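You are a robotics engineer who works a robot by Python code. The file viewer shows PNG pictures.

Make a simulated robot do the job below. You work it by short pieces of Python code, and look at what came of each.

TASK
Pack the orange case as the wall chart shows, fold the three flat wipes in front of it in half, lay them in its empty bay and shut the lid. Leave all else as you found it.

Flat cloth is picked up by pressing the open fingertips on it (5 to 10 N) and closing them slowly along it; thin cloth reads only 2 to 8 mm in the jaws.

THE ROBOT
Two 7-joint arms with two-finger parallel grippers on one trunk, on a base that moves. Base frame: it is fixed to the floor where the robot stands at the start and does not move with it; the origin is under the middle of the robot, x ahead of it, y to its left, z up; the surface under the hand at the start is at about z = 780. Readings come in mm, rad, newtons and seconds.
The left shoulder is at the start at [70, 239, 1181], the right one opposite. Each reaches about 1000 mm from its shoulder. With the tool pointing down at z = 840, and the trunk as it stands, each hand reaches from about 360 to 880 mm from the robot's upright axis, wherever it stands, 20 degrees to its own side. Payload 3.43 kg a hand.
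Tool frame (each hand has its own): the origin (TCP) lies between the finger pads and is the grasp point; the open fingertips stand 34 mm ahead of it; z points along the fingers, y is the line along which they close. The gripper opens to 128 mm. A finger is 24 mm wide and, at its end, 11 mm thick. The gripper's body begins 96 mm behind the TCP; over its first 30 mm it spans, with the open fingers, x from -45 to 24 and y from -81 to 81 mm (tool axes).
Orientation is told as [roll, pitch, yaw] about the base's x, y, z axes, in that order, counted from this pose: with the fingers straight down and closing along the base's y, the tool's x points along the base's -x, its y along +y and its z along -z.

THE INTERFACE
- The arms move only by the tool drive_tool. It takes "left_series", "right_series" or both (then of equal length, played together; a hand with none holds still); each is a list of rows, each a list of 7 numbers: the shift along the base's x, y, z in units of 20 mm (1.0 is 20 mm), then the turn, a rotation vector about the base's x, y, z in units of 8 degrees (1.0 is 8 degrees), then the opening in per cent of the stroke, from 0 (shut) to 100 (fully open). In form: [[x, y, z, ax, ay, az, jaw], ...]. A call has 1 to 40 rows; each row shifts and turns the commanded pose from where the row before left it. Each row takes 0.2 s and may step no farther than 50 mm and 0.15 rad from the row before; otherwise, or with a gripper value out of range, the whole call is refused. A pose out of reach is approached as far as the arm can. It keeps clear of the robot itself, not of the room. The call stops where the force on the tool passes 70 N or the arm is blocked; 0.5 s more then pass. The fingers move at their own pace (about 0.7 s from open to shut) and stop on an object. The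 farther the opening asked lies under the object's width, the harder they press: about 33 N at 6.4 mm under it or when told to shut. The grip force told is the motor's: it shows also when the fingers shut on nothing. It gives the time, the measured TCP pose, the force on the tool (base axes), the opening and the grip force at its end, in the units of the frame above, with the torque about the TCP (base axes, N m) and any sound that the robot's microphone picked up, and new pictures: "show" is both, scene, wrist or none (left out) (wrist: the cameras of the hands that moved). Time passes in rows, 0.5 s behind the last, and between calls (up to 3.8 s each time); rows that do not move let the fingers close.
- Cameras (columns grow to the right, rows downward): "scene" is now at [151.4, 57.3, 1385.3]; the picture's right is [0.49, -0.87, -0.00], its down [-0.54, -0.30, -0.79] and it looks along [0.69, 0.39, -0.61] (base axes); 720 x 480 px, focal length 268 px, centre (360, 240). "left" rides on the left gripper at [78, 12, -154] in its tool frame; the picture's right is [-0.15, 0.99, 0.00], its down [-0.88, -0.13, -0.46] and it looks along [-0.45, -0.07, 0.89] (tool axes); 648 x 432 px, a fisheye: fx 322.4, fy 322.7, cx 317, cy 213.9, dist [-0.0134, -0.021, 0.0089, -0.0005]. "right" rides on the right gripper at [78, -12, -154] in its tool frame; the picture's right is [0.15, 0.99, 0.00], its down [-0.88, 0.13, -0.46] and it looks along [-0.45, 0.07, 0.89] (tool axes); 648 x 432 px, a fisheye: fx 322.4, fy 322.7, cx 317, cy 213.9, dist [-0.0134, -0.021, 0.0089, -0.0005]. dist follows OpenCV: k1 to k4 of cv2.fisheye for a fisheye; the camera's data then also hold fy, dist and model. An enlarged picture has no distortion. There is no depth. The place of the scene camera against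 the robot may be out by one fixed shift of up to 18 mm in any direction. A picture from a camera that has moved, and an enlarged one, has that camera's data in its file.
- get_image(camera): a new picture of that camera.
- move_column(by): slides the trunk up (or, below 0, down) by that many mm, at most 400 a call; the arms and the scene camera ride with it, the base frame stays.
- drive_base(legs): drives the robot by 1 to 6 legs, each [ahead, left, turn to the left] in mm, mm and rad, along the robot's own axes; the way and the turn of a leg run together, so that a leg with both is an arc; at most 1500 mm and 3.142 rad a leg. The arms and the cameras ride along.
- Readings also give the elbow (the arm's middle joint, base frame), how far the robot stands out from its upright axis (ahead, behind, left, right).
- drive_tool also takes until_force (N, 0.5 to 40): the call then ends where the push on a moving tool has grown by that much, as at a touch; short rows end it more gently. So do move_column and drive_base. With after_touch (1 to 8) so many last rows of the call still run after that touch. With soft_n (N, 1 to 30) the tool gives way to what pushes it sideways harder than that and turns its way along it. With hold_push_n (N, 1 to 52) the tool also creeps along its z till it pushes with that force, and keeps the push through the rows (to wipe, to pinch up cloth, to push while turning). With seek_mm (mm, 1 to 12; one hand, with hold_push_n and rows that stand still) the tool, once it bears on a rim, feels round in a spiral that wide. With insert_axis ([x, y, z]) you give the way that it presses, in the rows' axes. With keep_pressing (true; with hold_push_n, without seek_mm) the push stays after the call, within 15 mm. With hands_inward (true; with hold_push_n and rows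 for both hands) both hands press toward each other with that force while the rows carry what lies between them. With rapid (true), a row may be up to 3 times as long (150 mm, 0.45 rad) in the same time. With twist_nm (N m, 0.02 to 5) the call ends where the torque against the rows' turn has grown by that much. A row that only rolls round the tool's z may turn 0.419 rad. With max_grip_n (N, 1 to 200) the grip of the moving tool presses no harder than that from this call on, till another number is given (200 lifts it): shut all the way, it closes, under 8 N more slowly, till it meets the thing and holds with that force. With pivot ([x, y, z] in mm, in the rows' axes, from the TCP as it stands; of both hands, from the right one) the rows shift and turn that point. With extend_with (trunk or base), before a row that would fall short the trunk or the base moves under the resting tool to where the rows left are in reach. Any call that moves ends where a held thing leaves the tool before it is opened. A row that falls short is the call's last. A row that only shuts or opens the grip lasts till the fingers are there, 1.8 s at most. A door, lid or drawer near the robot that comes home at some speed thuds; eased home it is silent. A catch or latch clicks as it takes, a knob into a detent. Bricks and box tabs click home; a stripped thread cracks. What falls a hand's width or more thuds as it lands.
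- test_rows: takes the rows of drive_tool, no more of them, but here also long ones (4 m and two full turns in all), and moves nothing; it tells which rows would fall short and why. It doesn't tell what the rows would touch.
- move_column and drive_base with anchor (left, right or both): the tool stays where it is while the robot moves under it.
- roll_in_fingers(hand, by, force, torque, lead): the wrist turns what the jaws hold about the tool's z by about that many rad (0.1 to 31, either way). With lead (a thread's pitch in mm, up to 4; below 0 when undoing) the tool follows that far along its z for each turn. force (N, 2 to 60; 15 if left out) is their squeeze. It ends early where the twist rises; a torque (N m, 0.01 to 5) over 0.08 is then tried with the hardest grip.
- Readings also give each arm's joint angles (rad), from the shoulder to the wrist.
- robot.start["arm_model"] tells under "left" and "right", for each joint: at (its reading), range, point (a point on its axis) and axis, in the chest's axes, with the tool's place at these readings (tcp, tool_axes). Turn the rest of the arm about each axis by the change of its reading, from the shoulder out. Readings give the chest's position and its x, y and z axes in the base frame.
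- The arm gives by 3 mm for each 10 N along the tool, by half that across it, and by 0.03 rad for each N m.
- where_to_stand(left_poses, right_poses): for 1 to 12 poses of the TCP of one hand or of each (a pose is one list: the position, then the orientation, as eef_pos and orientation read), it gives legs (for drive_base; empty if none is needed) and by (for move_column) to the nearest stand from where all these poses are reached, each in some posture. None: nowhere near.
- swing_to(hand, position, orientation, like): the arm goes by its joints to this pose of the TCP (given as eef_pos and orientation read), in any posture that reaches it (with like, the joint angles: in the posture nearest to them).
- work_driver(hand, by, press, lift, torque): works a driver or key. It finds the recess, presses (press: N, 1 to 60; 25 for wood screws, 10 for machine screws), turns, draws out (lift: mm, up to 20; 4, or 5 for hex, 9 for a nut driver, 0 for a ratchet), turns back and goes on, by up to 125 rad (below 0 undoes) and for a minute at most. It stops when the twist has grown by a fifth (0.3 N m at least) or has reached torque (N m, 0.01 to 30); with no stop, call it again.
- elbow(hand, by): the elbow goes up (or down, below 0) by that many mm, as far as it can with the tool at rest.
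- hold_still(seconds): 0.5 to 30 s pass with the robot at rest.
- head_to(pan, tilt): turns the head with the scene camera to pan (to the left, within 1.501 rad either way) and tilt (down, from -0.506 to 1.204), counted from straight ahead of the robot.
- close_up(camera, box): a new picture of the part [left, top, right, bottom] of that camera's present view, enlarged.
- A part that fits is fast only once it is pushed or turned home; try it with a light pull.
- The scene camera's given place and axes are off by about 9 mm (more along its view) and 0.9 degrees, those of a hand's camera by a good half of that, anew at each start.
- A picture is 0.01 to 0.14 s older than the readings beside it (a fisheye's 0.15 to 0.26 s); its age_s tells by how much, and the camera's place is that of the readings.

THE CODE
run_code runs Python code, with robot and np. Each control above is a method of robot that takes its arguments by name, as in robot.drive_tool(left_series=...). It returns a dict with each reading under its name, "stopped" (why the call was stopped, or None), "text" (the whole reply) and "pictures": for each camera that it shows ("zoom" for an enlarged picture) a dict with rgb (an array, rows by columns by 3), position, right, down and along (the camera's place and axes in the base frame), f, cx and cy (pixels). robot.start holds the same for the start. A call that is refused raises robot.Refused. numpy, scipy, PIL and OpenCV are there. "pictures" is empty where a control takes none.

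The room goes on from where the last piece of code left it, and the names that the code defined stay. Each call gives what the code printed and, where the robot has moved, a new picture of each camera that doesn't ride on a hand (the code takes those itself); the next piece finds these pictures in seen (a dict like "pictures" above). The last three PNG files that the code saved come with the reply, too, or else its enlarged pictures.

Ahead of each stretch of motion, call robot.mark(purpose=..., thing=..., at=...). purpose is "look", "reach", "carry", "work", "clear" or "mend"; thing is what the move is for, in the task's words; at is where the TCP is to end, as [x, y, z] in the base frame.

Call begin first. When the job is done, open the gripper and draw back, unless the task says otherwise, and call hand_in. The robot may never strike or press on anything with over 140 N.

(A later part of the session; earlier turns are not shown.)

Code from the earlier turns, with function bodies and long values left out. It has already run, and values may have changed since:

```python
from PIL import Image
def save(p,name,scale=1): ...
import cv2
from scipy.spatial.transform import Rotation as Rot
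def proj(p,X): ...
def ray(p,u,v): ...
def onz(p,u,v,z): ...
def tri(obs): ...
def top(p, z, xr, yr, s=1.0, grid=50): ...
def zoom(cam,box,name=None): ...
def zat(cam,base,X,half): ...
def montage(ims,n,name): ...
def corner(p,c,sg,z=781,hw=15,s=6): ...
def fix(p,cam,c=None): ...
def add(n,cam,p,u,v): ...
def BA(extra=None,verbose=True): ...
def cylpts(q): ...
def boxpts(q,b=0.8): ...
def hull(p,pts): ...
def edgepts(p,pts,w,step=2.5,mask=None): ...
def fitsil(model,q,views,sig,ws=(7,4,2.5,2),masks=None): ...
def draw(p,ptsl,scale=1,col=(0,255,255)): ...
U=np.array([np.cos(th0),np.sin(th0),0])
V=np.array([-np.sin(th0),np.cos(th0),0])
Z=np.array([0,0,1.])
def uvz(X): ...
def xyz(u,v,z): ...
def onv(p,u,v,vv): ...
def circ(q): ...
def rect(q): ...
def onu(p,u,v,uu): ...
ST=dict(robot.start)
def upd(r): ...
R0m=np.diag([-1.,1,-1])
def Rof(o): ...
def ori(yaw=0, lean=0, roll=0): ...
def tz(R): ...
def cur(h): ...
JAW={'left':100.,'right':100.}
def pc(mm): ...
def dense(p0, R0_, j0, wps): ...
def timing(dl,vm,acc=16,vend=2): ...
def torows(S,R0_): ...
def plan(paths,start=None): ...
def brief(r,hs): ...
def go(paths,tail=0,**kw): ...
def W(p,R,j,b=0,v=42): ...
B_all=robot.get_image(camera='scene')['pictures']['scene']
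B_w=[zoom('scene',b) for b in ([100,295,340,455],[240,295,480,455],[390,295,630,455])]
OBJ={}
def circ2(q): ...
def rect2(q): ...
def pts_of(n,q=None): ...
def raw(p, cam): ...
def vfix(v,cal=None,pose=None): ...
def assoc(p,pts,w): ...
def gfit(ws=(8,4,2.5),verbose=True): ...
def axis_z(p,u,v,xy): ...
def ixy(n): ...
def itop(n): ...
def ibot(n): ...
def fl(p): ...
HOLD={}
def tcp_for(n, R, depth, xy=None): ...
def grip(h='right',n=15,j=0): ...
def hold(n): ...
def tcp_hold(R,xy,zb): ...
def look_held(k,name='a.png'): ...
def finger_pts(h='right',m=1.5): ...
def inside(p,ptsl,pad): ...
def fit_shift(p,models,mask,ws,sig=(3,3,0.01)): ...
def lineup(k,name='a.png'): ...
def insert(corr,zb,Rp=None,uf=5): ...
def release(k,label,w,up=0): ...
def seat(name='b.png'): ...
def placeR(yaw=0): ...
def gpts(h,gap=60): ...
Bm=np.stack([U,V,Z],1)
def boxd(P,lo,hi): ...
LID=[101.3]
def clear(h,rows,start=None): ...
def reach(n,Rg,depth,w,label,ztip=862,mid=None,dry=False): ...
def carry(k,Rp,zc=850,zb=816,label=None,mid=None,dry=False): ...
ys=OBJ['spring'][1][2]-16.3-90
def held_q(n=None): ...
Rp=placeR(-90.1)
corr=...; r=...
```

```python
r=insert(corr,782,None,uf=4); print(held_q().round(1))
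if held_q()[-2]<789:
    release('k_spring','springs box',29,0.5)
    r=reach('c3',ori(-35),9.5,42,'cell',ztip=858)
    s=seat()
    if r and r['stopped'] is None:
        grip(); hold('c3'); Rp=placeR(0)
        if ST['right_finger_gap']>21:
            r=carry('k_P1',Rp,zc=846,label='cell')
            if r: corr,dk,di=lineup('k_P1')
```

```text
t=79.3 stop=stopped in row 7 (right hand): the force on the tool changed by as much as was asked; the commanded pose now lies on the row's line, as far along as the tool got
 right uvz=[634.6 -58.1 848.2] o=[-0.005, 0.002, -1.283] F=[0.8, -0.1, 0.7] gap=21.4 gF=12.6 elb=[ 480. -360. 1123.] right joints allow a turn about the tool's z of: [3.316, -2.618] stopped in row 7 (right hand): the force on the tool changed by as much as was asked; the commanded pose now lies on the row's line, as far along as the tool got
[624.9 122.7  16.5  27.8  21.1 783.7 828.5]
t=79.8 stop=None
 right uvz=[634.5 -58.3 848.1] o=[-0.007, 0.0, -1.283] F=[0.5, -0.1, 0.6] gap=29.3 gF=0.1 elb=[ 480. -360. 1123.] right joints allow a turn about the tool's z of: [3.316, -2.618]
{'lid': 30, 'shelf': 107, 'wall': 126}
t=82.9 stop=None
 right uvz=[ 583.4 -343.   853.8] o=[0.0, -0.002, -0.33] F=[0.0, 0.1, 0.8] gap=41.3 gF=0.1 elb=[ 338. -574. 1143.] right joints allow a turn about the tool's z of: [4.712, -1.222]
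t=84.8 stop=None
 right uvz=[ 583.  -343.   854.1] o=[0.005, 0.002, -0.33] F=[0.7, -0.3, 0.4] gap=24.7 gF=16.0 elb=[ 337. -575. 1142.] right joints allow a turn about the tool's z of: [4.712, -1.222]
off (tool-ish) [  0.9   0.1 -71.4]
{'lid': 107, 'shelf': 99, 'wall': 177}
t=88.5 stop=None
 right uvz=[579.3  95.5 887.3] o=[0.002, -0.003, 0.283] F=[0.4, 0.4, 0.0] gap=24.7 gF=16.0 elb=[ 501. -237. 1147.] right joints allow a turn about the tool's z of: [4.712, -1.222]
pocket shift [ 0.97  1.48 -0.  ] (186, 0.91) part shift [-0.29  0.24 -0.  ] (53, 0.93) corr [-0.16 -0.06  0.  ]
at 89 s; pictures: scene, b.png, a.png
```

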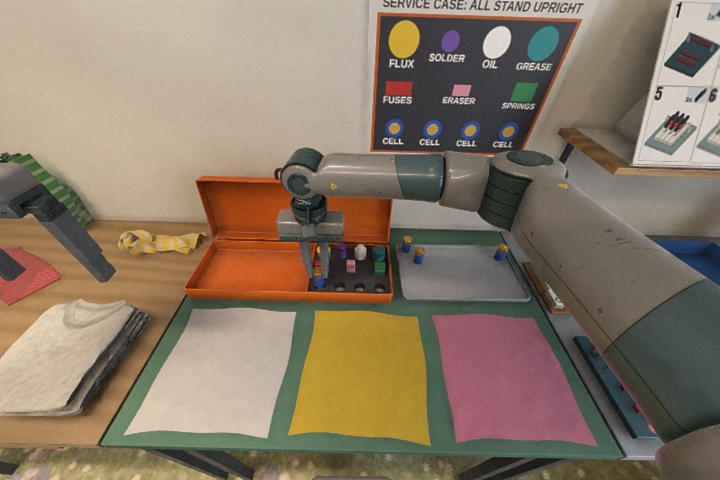

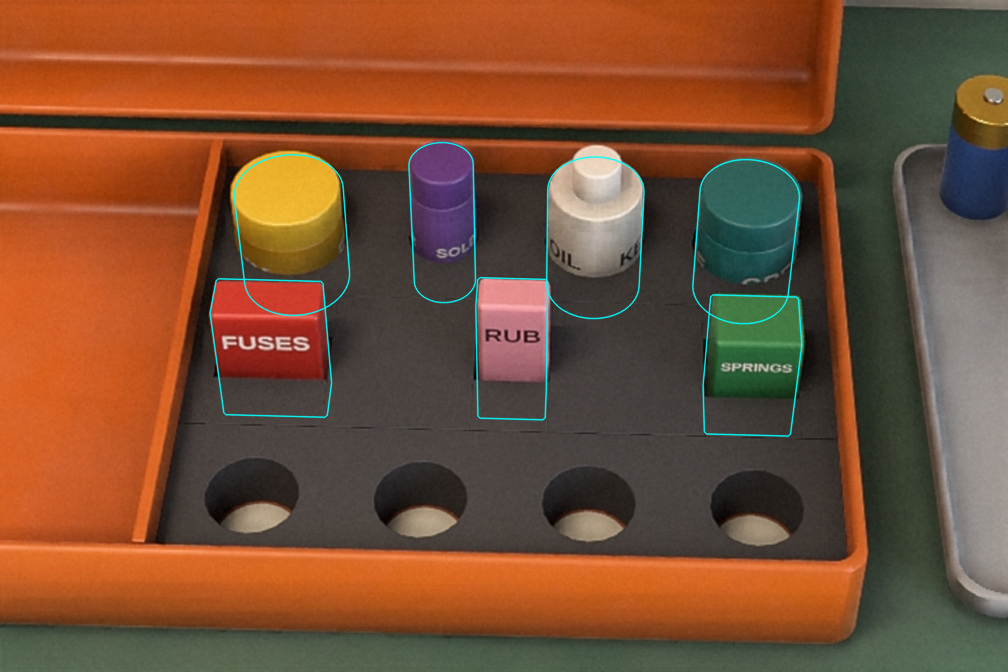

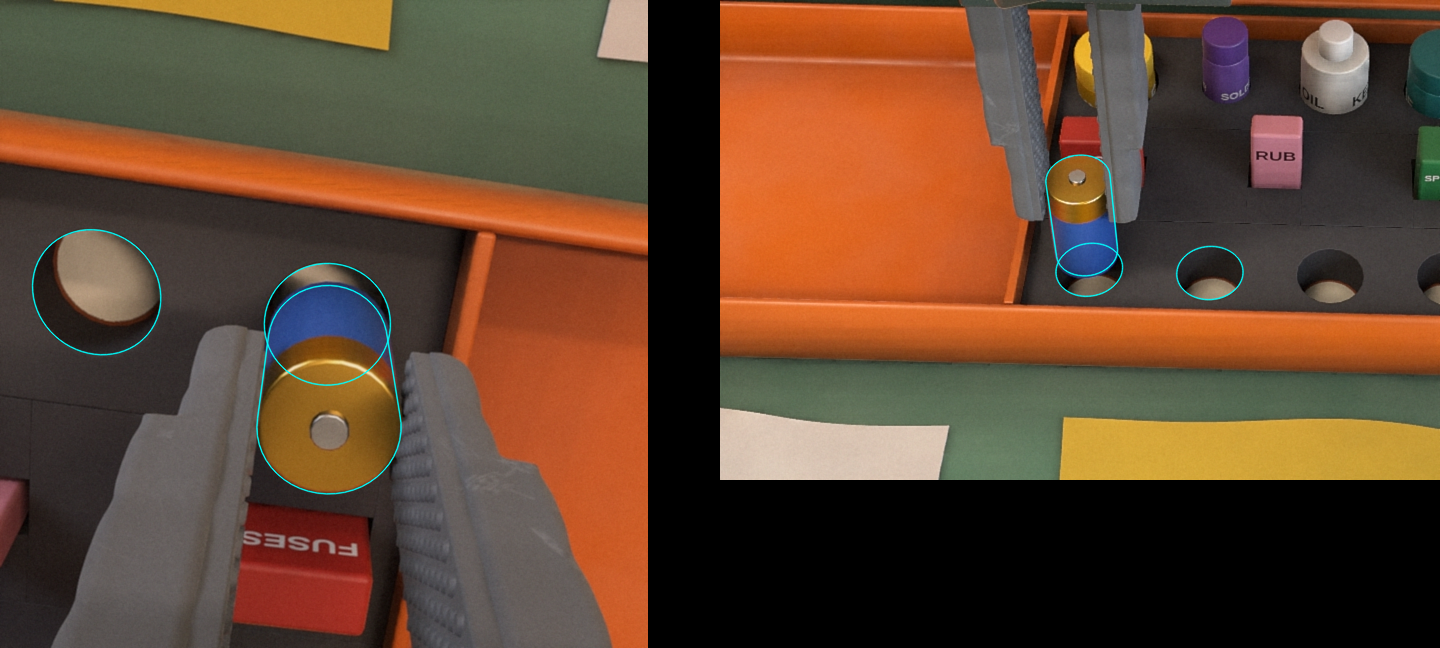

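```python
r=insert(corr,782,None,uf=4); print(held_q().round(1))
if held_q()[-2]<789:
    release('k_P1','cell',32,0.8)
    r=reach('c4',ori(-25,22),14,42,'cell',ztip=862)
    s=seat()
    if r and r['stopped'] is None:
        grip(); hold('c4'); Rp=placeR(0)
        if ST['right_finger_gap']>21:
            r=carry('k_P2',Rp,zc=852,label='cell')
            if r: corr,dk,di=lineup('k_P2')
```

```text
t=90.8 stop=stopped in row 7 (right hand): the force on the tool changed by as much as was asked; the commanded pose now lies on the row's line, as far along as the tool got
 right uvz=[579.1  95.  855. ] o=[0.002, -0.003, 0.283] F=[0.3, 0.5, 1.2] gap=24.7 gF=16.4 elb=[ 499. -236. 1128.] right joints allow a turn about the tool's z of: [4.887, -1.222] stopped in row 7 (right hand): the force on the tool changed by as much as was asked; the commanded pose now lies on the row's line, as far along as the tool got
[530.2 254.2  12.7 783.6 829.6]
t=91.4 stop=None
 right uvz=[579.1  94.8 855.7] o=[0.0, -0.002, 0.283] F=[0.4, 0.1, 0.7] gap=31.7 gF=0.0 elb=[ 499. -236. 1129.] right joints allow a turn about the tool's z of: [4.887, -1.222]
{'lid': 69, 'shelf': 53, 'wall': 101}
t=95.5 stop=None
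 right uvz=[ 702.1 -413.1  847.2] o=[-0.003, -0.382, -0.145] F=[1.3, -0.2, 0.6] gap=40.8 gF=0.0 elb=[ 350. -565. 1145.] right joints allow a turn about the tool's z of: [5.585, -1.222]
t=96.9 stop=None
 right uvz=[ 701.9 -412.4  847.1] o=[0.002, -0.382, -0.147] F=[1.5, -0.2, 0.6] gap=25.2 gF=11.9 elb=[ 348. -565. 1144.] right joints allow a turn about the tool's z of: [5.585, -1.222]
off (tool-ish) [-11.8  -0.1 -64.6]
{'lid': 96, 'shelf': 37, 'wall': 102}
t=100.8 stop=None
 right uvz=[566.4  44.3 880.6] o=[0.0, -0.38, 0.284] F=[1.0, -0.5, -0.4] gap=25.2 gF=12.6 elb=[ 497. -293. 1142.] right joints allow a turn about the tool's z of: [4.712, -1.745]
pocket shift [1.61 1.29 0.  ] (172, 0.99) part shift [0.53 0.42 0.  ] (103, 0.63) corr [ 0.57 -0.07  0.  ]
at 101 s; pictures: scene, b.png, a.png
```

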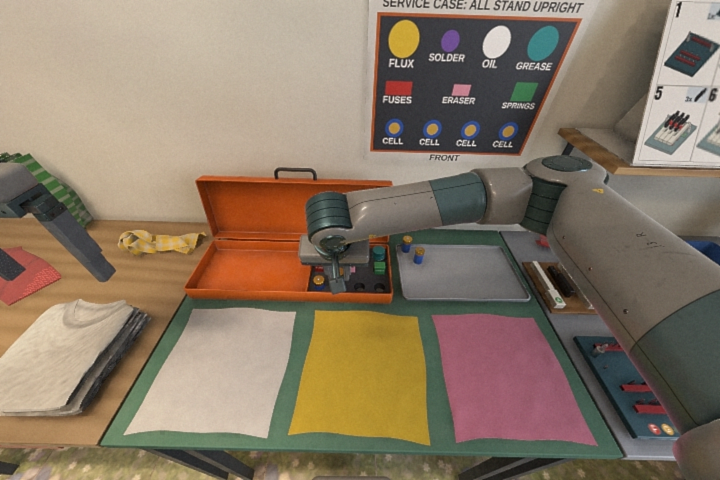

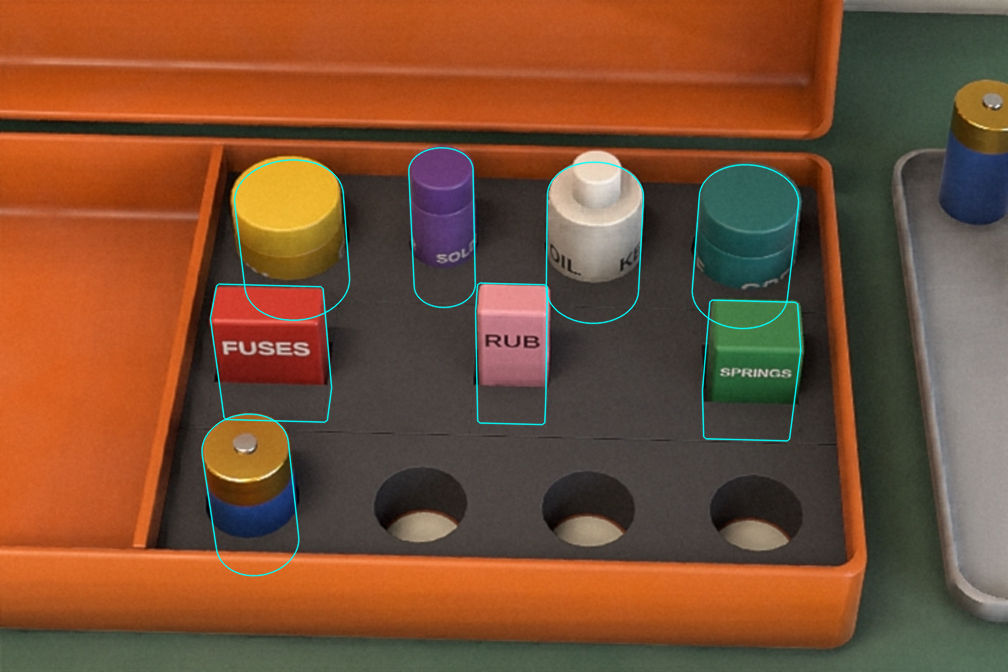

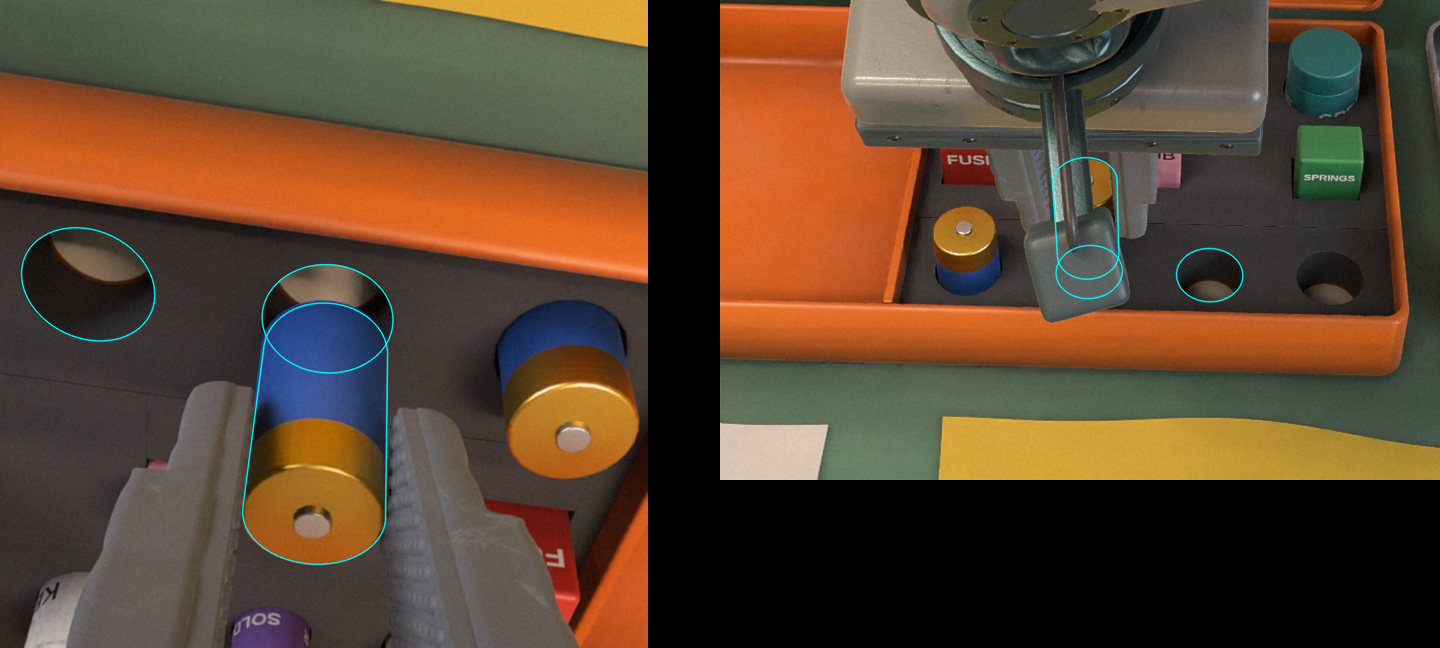

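```python
r=insert(corr,782,None,uf=4); print(held_q().round(1))
if held_q()[-2]<789:
    release('k_P2','cell',32,0.8)
    r=reach('c1',ori(0,26),14,40,'cell',ztip=864)
    s=seat()
    if r and r['stopped'] is None:
        grip(); hold('c1'); Rp=placeR(0)
        if ST['right_finger_gap']>21:
            r=carry('k_P3',Rp,zc=854,label='cell')
            if r: corr,dk,di=lineup('k_P3')
```

```text
t=103.1 stop=stopped in row 7 (right hand): the force on the tool changed by as much as was asked; the commanded pose now lies on the row's line, as far along as the tool got
 right uvz=[567.5  43.7 848.2] o=[0.0, -0.38, 0.284] F=[1.6, -0.5, 0.5] gap=25.2 gF=12.7 elb=[ 495. -293. 1122.] right joints allow a turn about the tool's z of: [4.887, -2.094] stopped in row 7 (right hand): the force on the tool changed by as much as was asked; the commanded pose now lies on the row's line, as far along as the tool got
[544.9 204.9  12.8 783.8 830. ]
t=103.7 stop=None
 right uvz=[567.3  44.5 849.1] o=[0.0, -0.379, 0.284] F=[1.4, -0.7, 0.2] gap=32.4 gF=0.1 elb=[ 494. -291. 1123.] right joints allow a turn about the tool's z of: [4.887, -2.094]
{'lid': 6, 'shelf': 275, 'wall': 94}
every row is in reach
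at 104 s; pictures: scene, b.png
```

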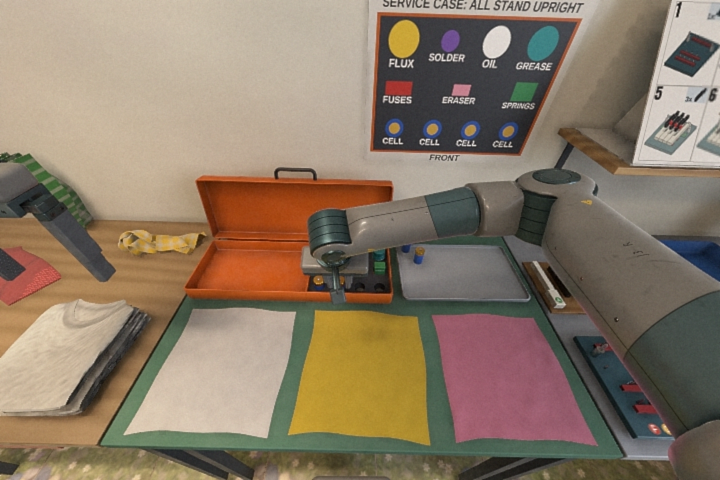

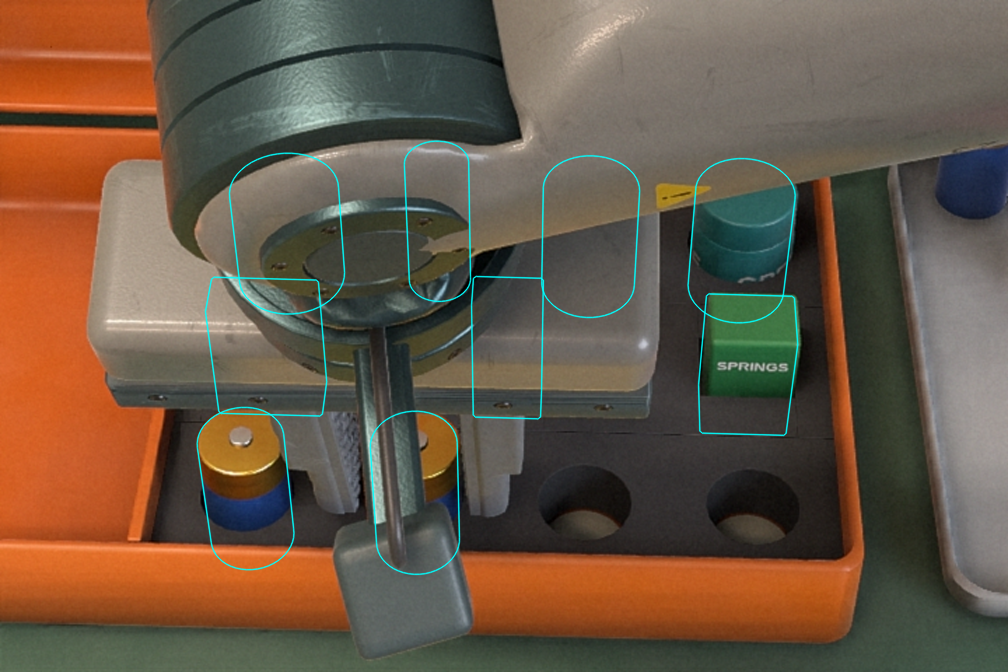

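```python
Rg=ori(0,26); g=tcp_for('c1',Rg,14); print(clear('right',[[0,0,0,0,0,0,pc(40)]],(g,Rg)))
mid=[W(xyz(660,-135,900),ori(0,25),pc(38),50)]
r=reach('c1',Rg,14,40,'cell',ztip=860,mid=mid)
s=seat()
if r and r['stopped'] is None:
    grip(); hold('c1'); Rp=placeR(0)
    if ST['right_finger_gap']>21:
        r=carry('k_P3',Rp,zc=854,label='cell',mid=[W(xyz(655,-125,918),Rp,0,50)])
        if r: corr,dk,di=lineup('k_P3')
```

```text
{'lid': 15, 'shelf': 286, 'wall': 94}
{'lid': 15, 'shelf': 275, 'wall': 94}
t=106.7 stop=None
 right uvz=[ 722.8 -145.6  846.1] o=[0.0, -0.455, 0.283] F=[1.3, -1.1, 0.3] gap=38.4 gF=0.0 elb=[ 451. -434. 1132.] right joints allow a turn about the tool's z of: [5.585, -1.396]
t=107.9 stop=None
 right uvz=[ 722.4 -145.2  845.9] o=[-0.002, -0.461, 0.285] F=[1.7, -0.5, 0.5] gap=25.2 gF=11.7 elb=[ 451. -434. 1132.] right joints allow a turn about the tool's z of: [5.585, -1.396]
off (tool-ish) [-14.3   0.4 -63.5]
{'lid': 28, 'shelf': 272, 'wall': 95}
t=110.6 stop=None
 right uvz=[564.1  -7.2 879.2] o=[0.004, -0.456, 0.279] F=[1.4, -0.6, 0.2] gap=25.2 gF=12.5 elb=[ 487. -343. 1141.] right joints allow a turn about the tool's z of: [4.712, -2.094]
pocket shift [ 2.09  0.9  -0.  ] (198, 0.97) part shift [ 0.85 -0.07  0.55] (134, 0.83) corr [0.9  0.47 0.  ]
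at 111 s; pictures: scene, b.png, a.png
```

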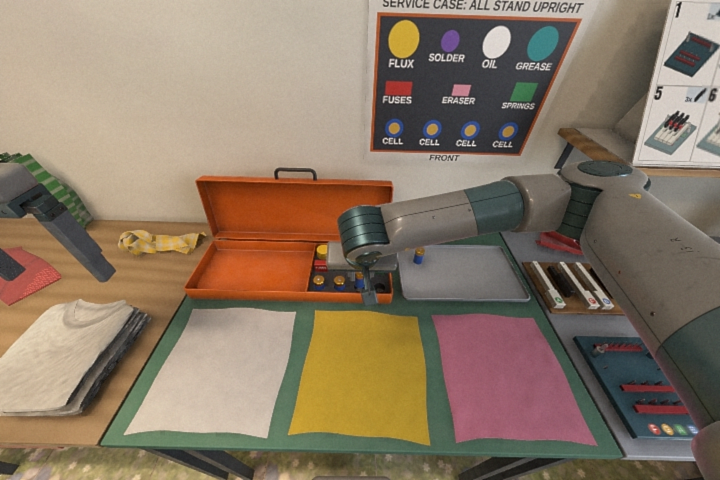

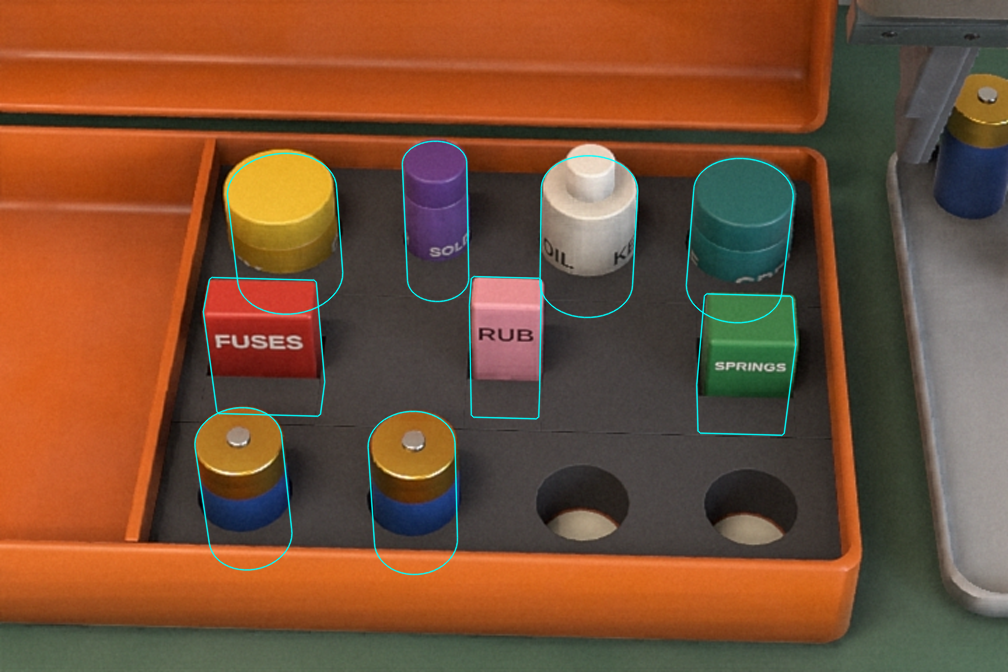

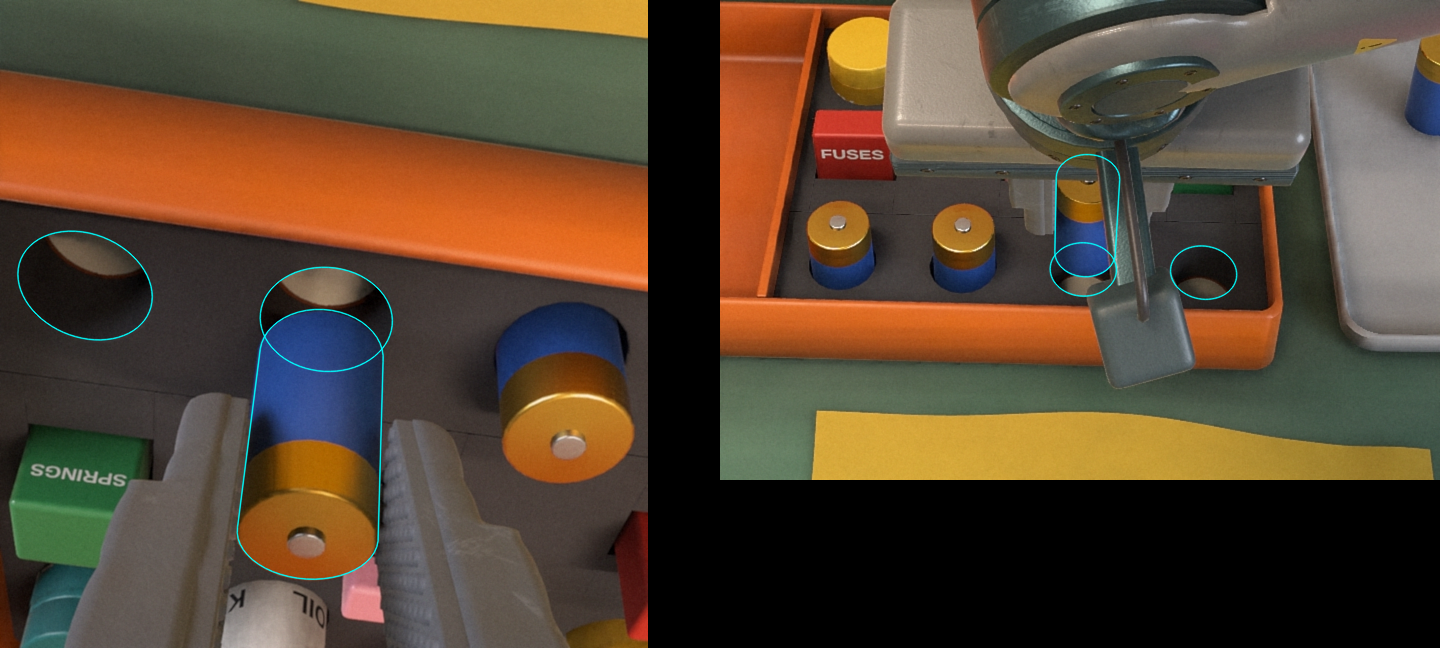

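```python
r=insert(corr,782,None,uf=4); print(held_q().round(1))
if held_q()[-2]<789:
    release('k_P3','cell',32,0.8)
    r=reach('c2',ori(0,6),9,40,'cell',ztip=862)
    s=seat()
    if r and r['stopped'] is None:
        grip(); hold('c2'); Rp=placeR(0)
        if ST['right_finger_gap']>21:
            r=carry('k_P4',Rp,zc=850,label='cell')
            if r: corr,dk,di=lineup('k_P4')
```

```text
t=112.4 stop=None
 right uvz=[565.   -6.8 847. ] o=[0.004, -0.457, 0.279] F=[0.8, -1.4, 2.1] gap=25.2 gF=12.7 elb=[ 485. -341. 1120.] right joints allow a turn about the tool's z of: [4.887, -2.269]
[558.8 156.5  12.6 783.7 830.7]
t=113.0 stop=None
 right uvz=[564.9  -6.9 845.6] o=[0.002, -0.457, 0.281] F=[1.1, -0.5, 1.0] gap=32.4 gF=0.1 elb=[ 485. -340. 1119.] right joints allow a turn about the tool's z of: [4.887, -2.269]
{'lid': 24, 'shelf': 247, 'wall': 119}
t=115.7 stop=None
 right uvz=[ 689.3 -175.1  855.7] o=[0.0, -0.103, 0.284] F=[0.2, -0.1, 0.6] gap=38.4 gF=0.1 elb=[ 451. -437. 1143.] right joints allow a turn about the tool's z of: [5.236, -0.873]
t=117.0 stop=None
 right uvz=[ 688.8 -174.6  855.1] o=[-0.003, -0.108, 0.284] F=[0.7, -0.3, 0.5] gap=25.0 gF=12.6 elb=[ 451. -437. 1143.] right joints allow a turn about the tool's z of: [5.236, -0.873]
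off (tool-ish) [ -3.9  -0.3 -72.3]
{'lid': 26, 'shelf': 245, 'wall': 120}
t=119.2 stop=None
 right uvz=[576.4 -57.9 888.5] o=[-0.004, -0.101, 0.284] F=[0.6, 0.4, 0.0] gap=25.0 gF=12.4 elb=[ 475. -387. 1162.] right joints allow a turn about the tool's z of: [4.887, -1.222]
pocket shift [ 0.66  1.45 -0.  ] (69, 0.92) part shift [1.16 0.53 0.  ] (92, 0.64) corr [-1.59  0.68  0.  ]
at 119 s; pictures: scene, b.png, a.png
```

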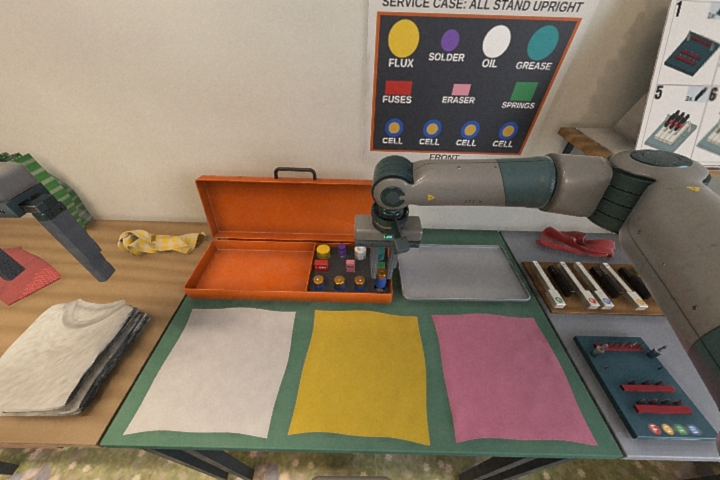

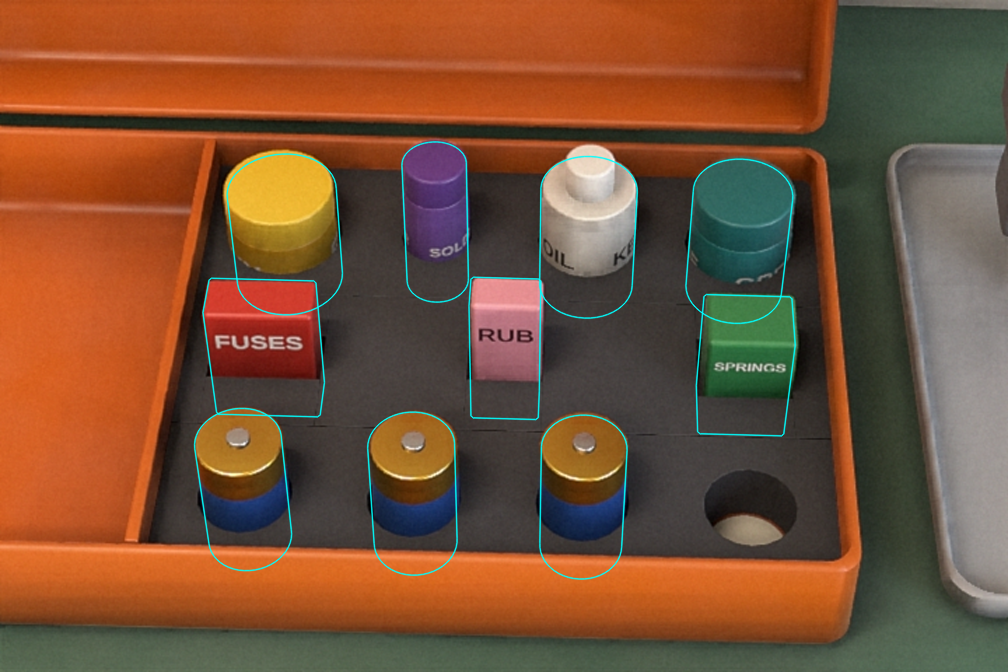

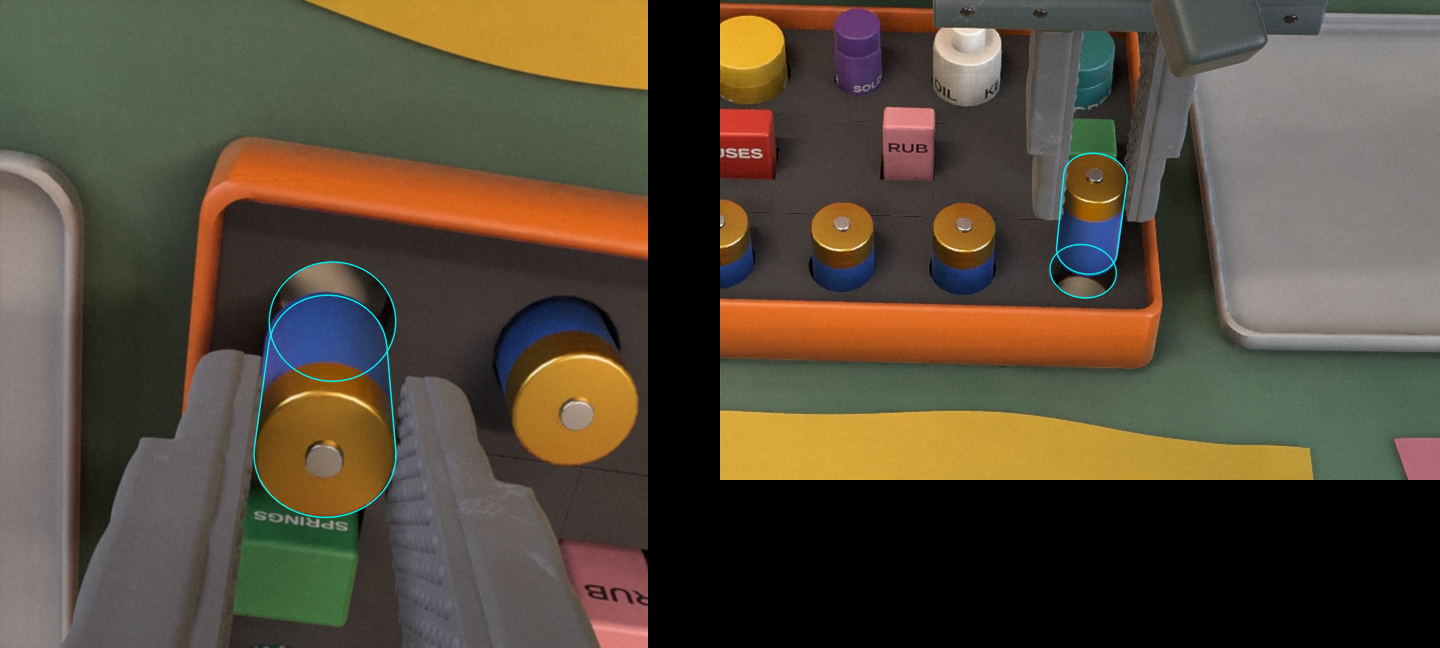

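```python
r=insert(-1.2*U+0.9*V,782,None,uf=4); print(held_q().round(1))
if held_q()[-2]<789: release('k_P4','cell',32,0.8)
s=seat()
Image.fromarray(top(fix(B_all,'scene1'),781,(100,800),(-420,680),1.2)).save('t0.png')
```

```text
t=121.5 stop=stopped in row 7 (right hand): the force on the tool changed by as much as was asked; the commanded pose now lies on the row's line, as far along as the tool got
 right uvz=[575.3 -57.1 856. ] o=[-0.002, -0.101, 0.284] F=[0.5, 0.2, 0.0] gap=25.0 gF=12.7 elb=[ 474. -385. 1142.] right joints allow a turn about the tool's z of: [4.887, -1.222] stopped in row 7 (right hand): the force on the tool changed by as much as was asked; the commanded pose now lies on the row's line, as far along as the tool got
[571.5 107.5  12.6 783.7 830. ]
t=122.1 stop=None
 right uvz=[575.2 -57.4 856.1] o=[-0.004, -0.101, 0.284] F=[0.5, -0.3, 0.3] gap=31.9 gF=0.1 elb=[ 474. -385. 1142.] right joints allow a turn about the tool's z of: [4.887, -1.222]
at 122 s; pictures: scene, b.png, t0.png
```

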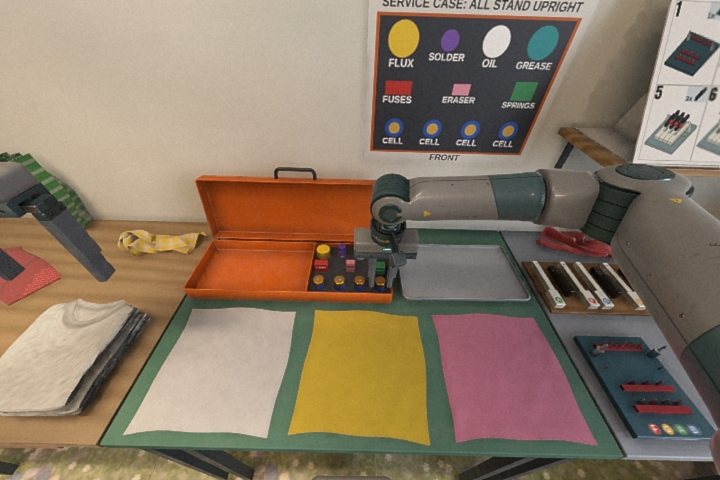

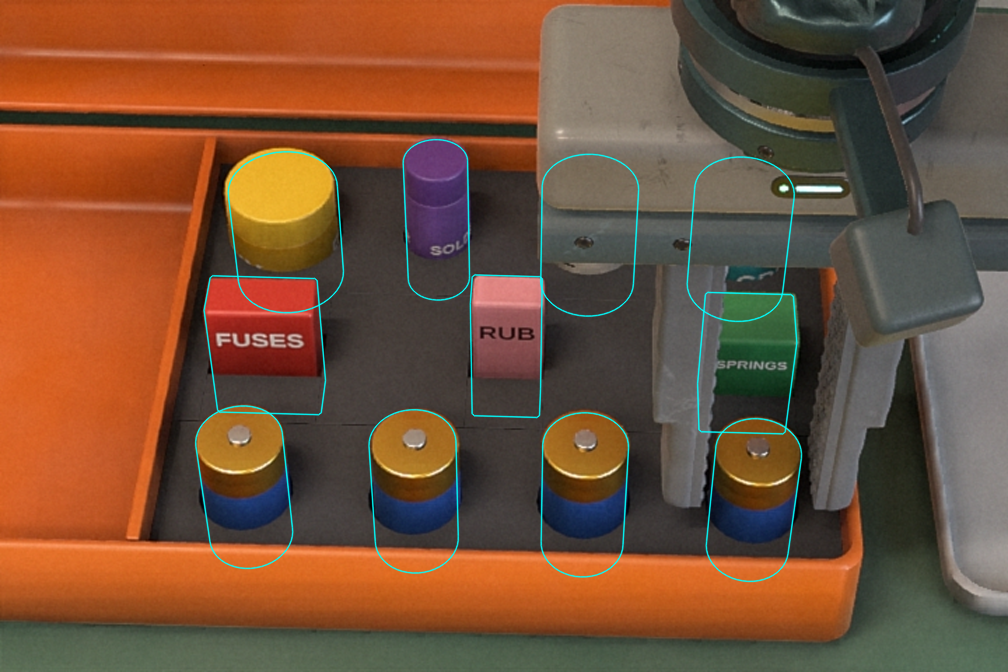

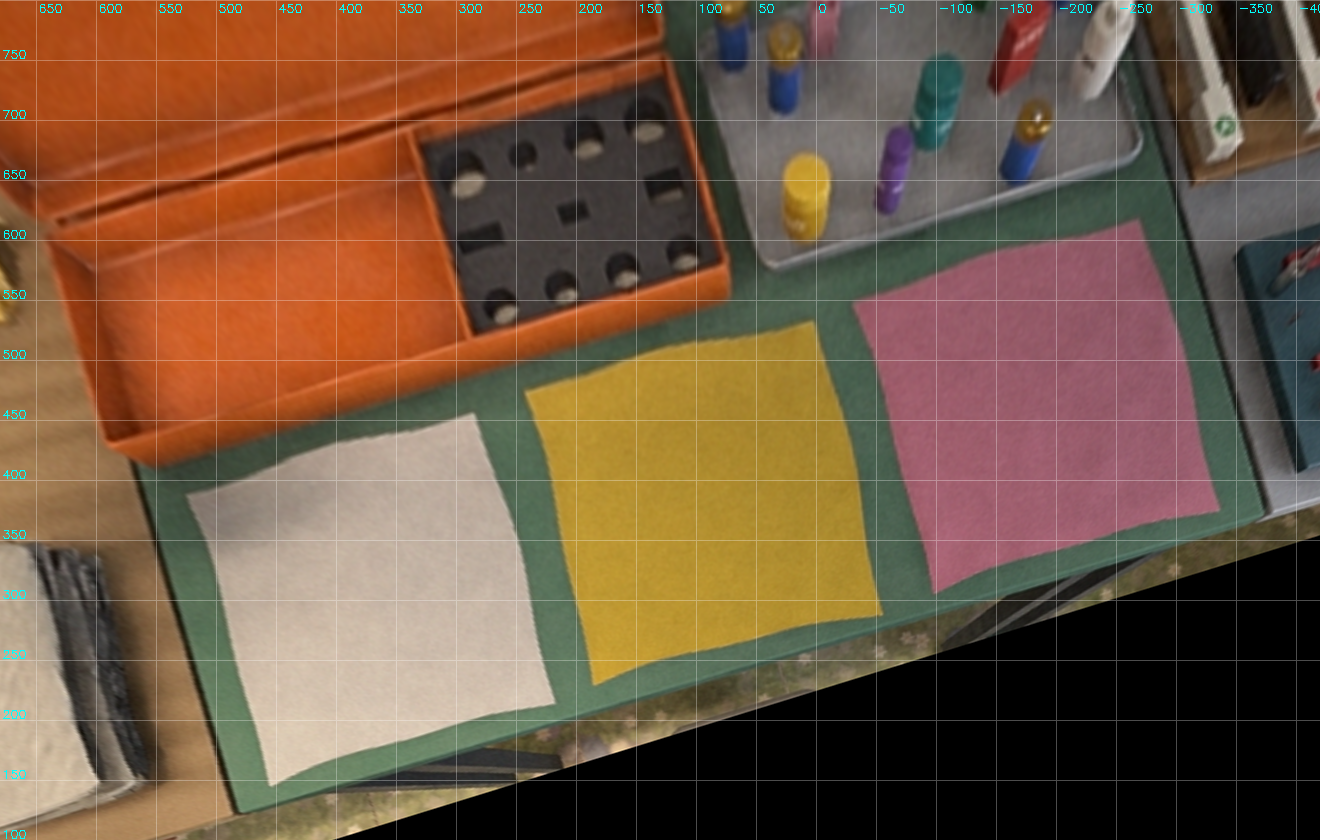

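```python
def topb(p,z,ur,vr,s=1.0,grid=50):
    us=np.arange(ur[1],ur[0],-1/s); vs=np.arange(vr[1],vr[0],-1/s); A,B=np.meshgrid(us,vs,indexing='ij')
    uv=proj(p,A[...,None]*U+B[...,None]*V+z*Z); uv=np.nan_to_num(uv,nan=-10).astype(np.float32)
    im=cv2.remap(p['rgb'],uv[...,0],uv[...,1],cv2.INTER_CUBIC).copy()
    if grid:
        ov=im.copy()
        for x in range(int(np.ceil(ur[0]/grid))*grid,int(ur[1])+1,grid):
            r=int(round((ur[1]-x)*s)); cv2.line(ov,(0,r),(im.shape[1],r),(255,255,255),1)
            for I in(im,ov): cv2.putText(I,str(x),(2,r-2),0,0.4,(0,255,255),1)
        for y in range(int(np.ceil(vr[0]/grid))*grid,int(vr[1])+1,grid):
            c=int(round((vr[1]-y)*s)); cv2.line(ov,(c,0),(c,im.shape[0]),(255,255,255),1)
            for I in(im,ov): cv2.putText(I,str(y),(c+2,12),0,0.4,(0,255,255),1)
        im=cv2.addWeighted(im,0.75,ov,0.25,0)
    return im
montage([topb(fix(p,'scene1'),781,(230,560),(c-160,c+160),2,grid=20) for p,c in zip(B_w,(275,-15,-305))],3,'m.png')
zoom('right',[300,0,480,110],'a.png');
print(ST['left_joint angles'],ST['right_joint angles'],ST['chest position'])
```

```text
[-0.255, 1.929, 0.365, 2.164, -1.232, 1.454, -2.457] [1.491, 0.429, -1.7, 1.857, -1.792, 1.426, -1.681] [3.5, 2.7, 1178.4]
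at 122 s; pictures: m.png, a.png
```

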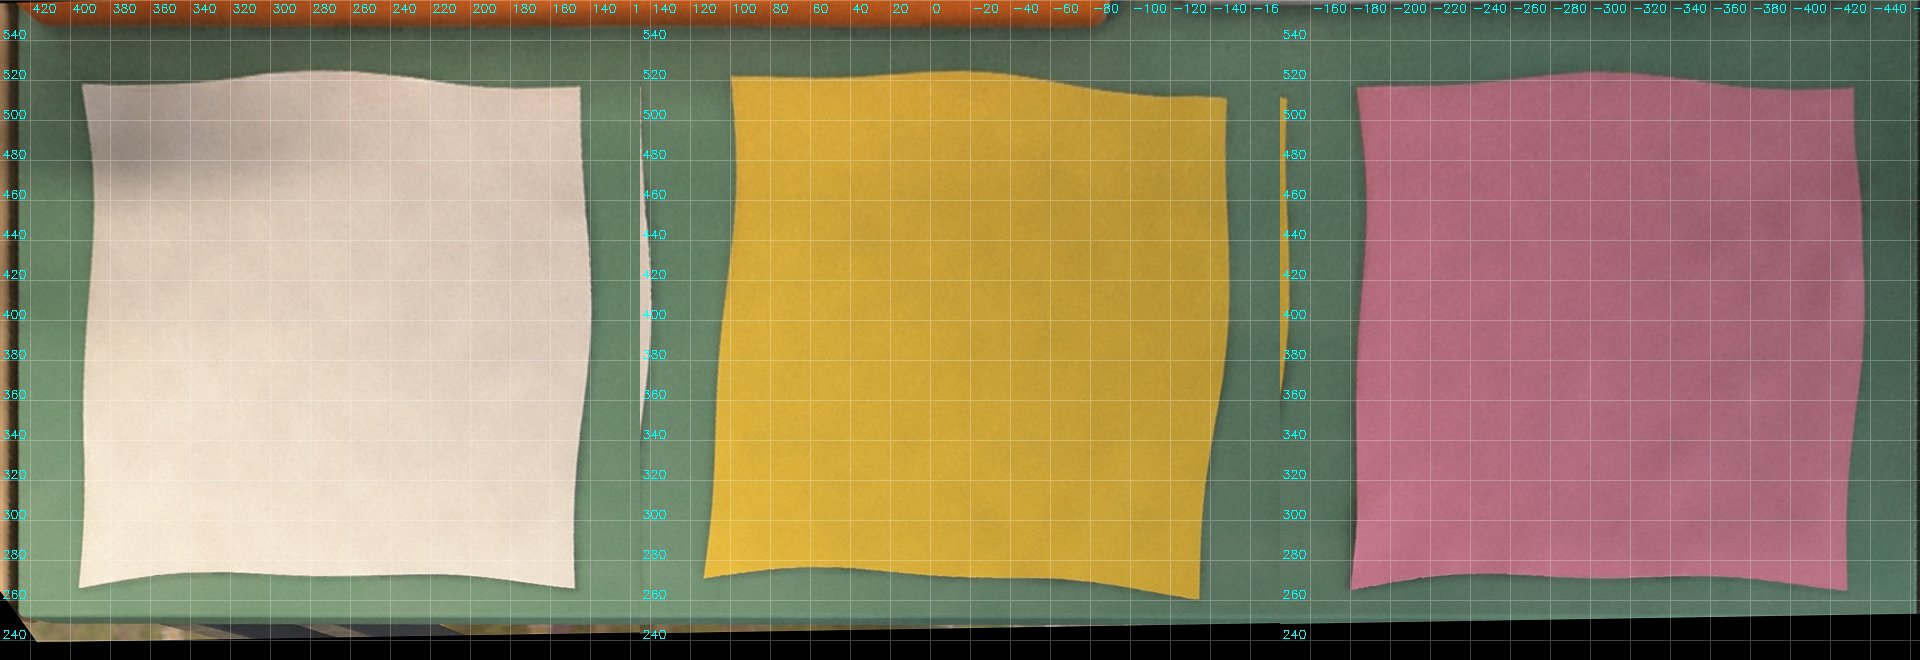

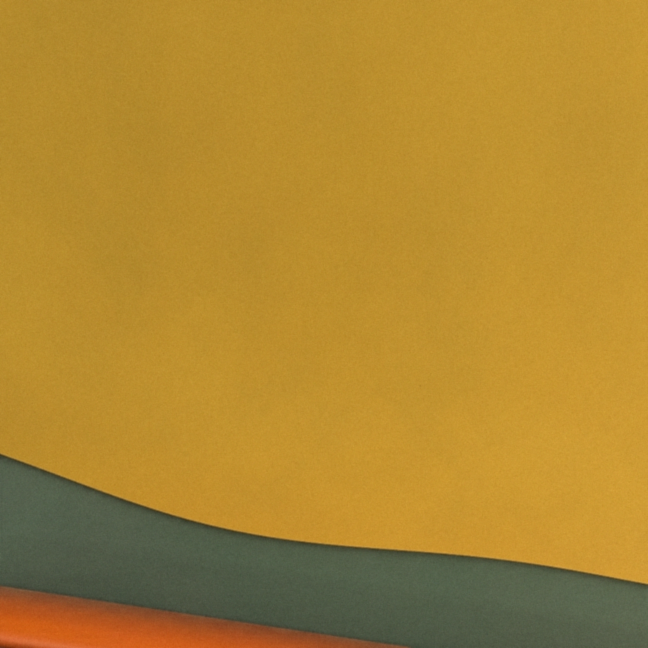

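```python
from scipy.spatial import cKDTree
def cR(h,phi=0,tau=7,rot=0):
    return Rot.from_rotvec(-np.radians(phi)*V)*ori((-90 if h=='right' else 90)+rot,-tau)
def cp(h,u,v,z,phi=0,tau=7,rot=0):
    R=cR(h,phi,tau,rot); return xyz(u,v,z)-34*tz(R),R
def both(seq,half=104,tau=7):
    # seq: (u,vcentre,ztip,phi,jaw%,blend,speed[,rot deg])
    out={}
    for h,s in(('left',1),('right',-1)):
        out[h]=[]
        for w in seq:
            rot=w[7] if len(w)>7 else 0; a=np.radians(rot)
            p,R=cp(h,w[0]-s*half*np.sin(a),w[1]+s*half*np.cos(a),w[2],w[3],tau,rot); out[h].append(W(p,R,w[4],w[5],w[6]))
    return out
def campts(h):
    s=-1 if h=='right' else 1; al=np.array([-.45,-.07*s,.89]); rt=np.array([-.15*s,.99,0]); dn=np.array([-.88,-.13*s,-.46]); c=np.array([78,12*s,-154.])
    g=np.linspace(-22,22,5); return np.array([c+a*rt+b*dn+d*al for a in g for b in g for d in(-32,-16,0)])@R0m
def hh(rows,start=None):
    st={h:(start[h] if start else cur(h)) for h in('left','right')}; m=[]
    for i in range(len(rows['left_series'])):
        P_={}
        for h in st:
            r_=rows[h+'_series'][i]; pos,R=st[h]; pos=pos+np.array(r_[:3])*20; R=Rot.from_rotvec(np.radians(np.array(r_[3:6])*8))*R; st[h]=(pos,R)
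            g=gpts(h,r_[6]*1.28); g=np.r_[g[:-40],g[-32:],campts(h)]; P_[h]=pos+R.apply(g)
        m.append(cKDTree(P_['left']).query(P_['right'])[0].min())
    return round(float(min(m)))
def longrows(paths):
    out={}
    for h,ws in paths.items():
        pos,R=cur(h); rows=[]
        for w in ws:
            rows.append([*map(float,(w[0]-pos)/20),*map(float,np.degrees((w[1]*R.inv()).as_rotvec())/8),w[2]]); pos,R=w[0],w[1]
        out[h+'_series']=rows
    return out
WP={'white':(392,270.5,-0.3),'yellow':(391,-17.5,-2.7),'pink':(390.5,-305.5,-0.4)}
pos,R=cur('right'); pl,Rl=cur('left')
def test_seq(seq,**kw):
    p=both(seq,**kw); p['right']=[W(pos+[0,0,50],R,40)]+p['right']; p['left']=[W(pl,Rl,40)]+p['left']
    print(robot.test_rows(**longrows(p))['text'])
for n,(u,v,a) in WP.items():
    print(n); test_seq([(u,v,860,0,40,0,40),(u,v,782,0,40,0,40),(u+100,v,900,10,0,0,40),(u,v,790,40,0,0,40)])
print('bay'); test_seq([(392,270,860,0,40,0,40),(700,270,900,25,40,0,40),(595,270,792,28,40,0,40)])
```

```text
white
left hand would fall short: row 5 (row 5: joint 4 at its end (1 is at the shoulder); short by 67.0 mm and 0.209 rad; the last pose is in reach with the trunk moved by 50.0 mm; with extend_with the robot looks for a place from which the rows are in reach)
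yellow
left hand would fall short: row 2, 3, 4, 5 (row 2: joint 1, 2 at its end (1 is at the shoulder); short by 48.0 mm and 0.175 rad; the last pose is in reach with the trunk moved by 100.0 mm; with extend_with the robot looks for a place from which the rows are in reach)
right hand would fall short: row 5 (row 5: joint 4 at its end (1 is at the shoulder); short by 110.0 mm and 0.349 rad; the last pose is in reach with the trunk moved by 100.0 mm; with extend_with the robot looks for a place from which the rows are in reach)
pink
left hand would fall short: row 2, 3, 4, 5 (row 2: joint 1, 2 at its end (1 is at the shoulder); short by 325.0 mm and 0.75 rad; the last pose is in reach with the trunk moved by -100.0 mm; with extend_with the robot looks for a place from which the rows are in reach)
right hand would fall short: row 5 (row 5: joint 4 at its end (1 is at the shoulder); short by 21.0 mm and 0.07 rad; the last pose is in reach with the trunk moved by 50.0 mm; with extend_with the robot looks for a place from which the rows are in reach)
bay
every row is in reach
at 122 s; pictures: scene
```

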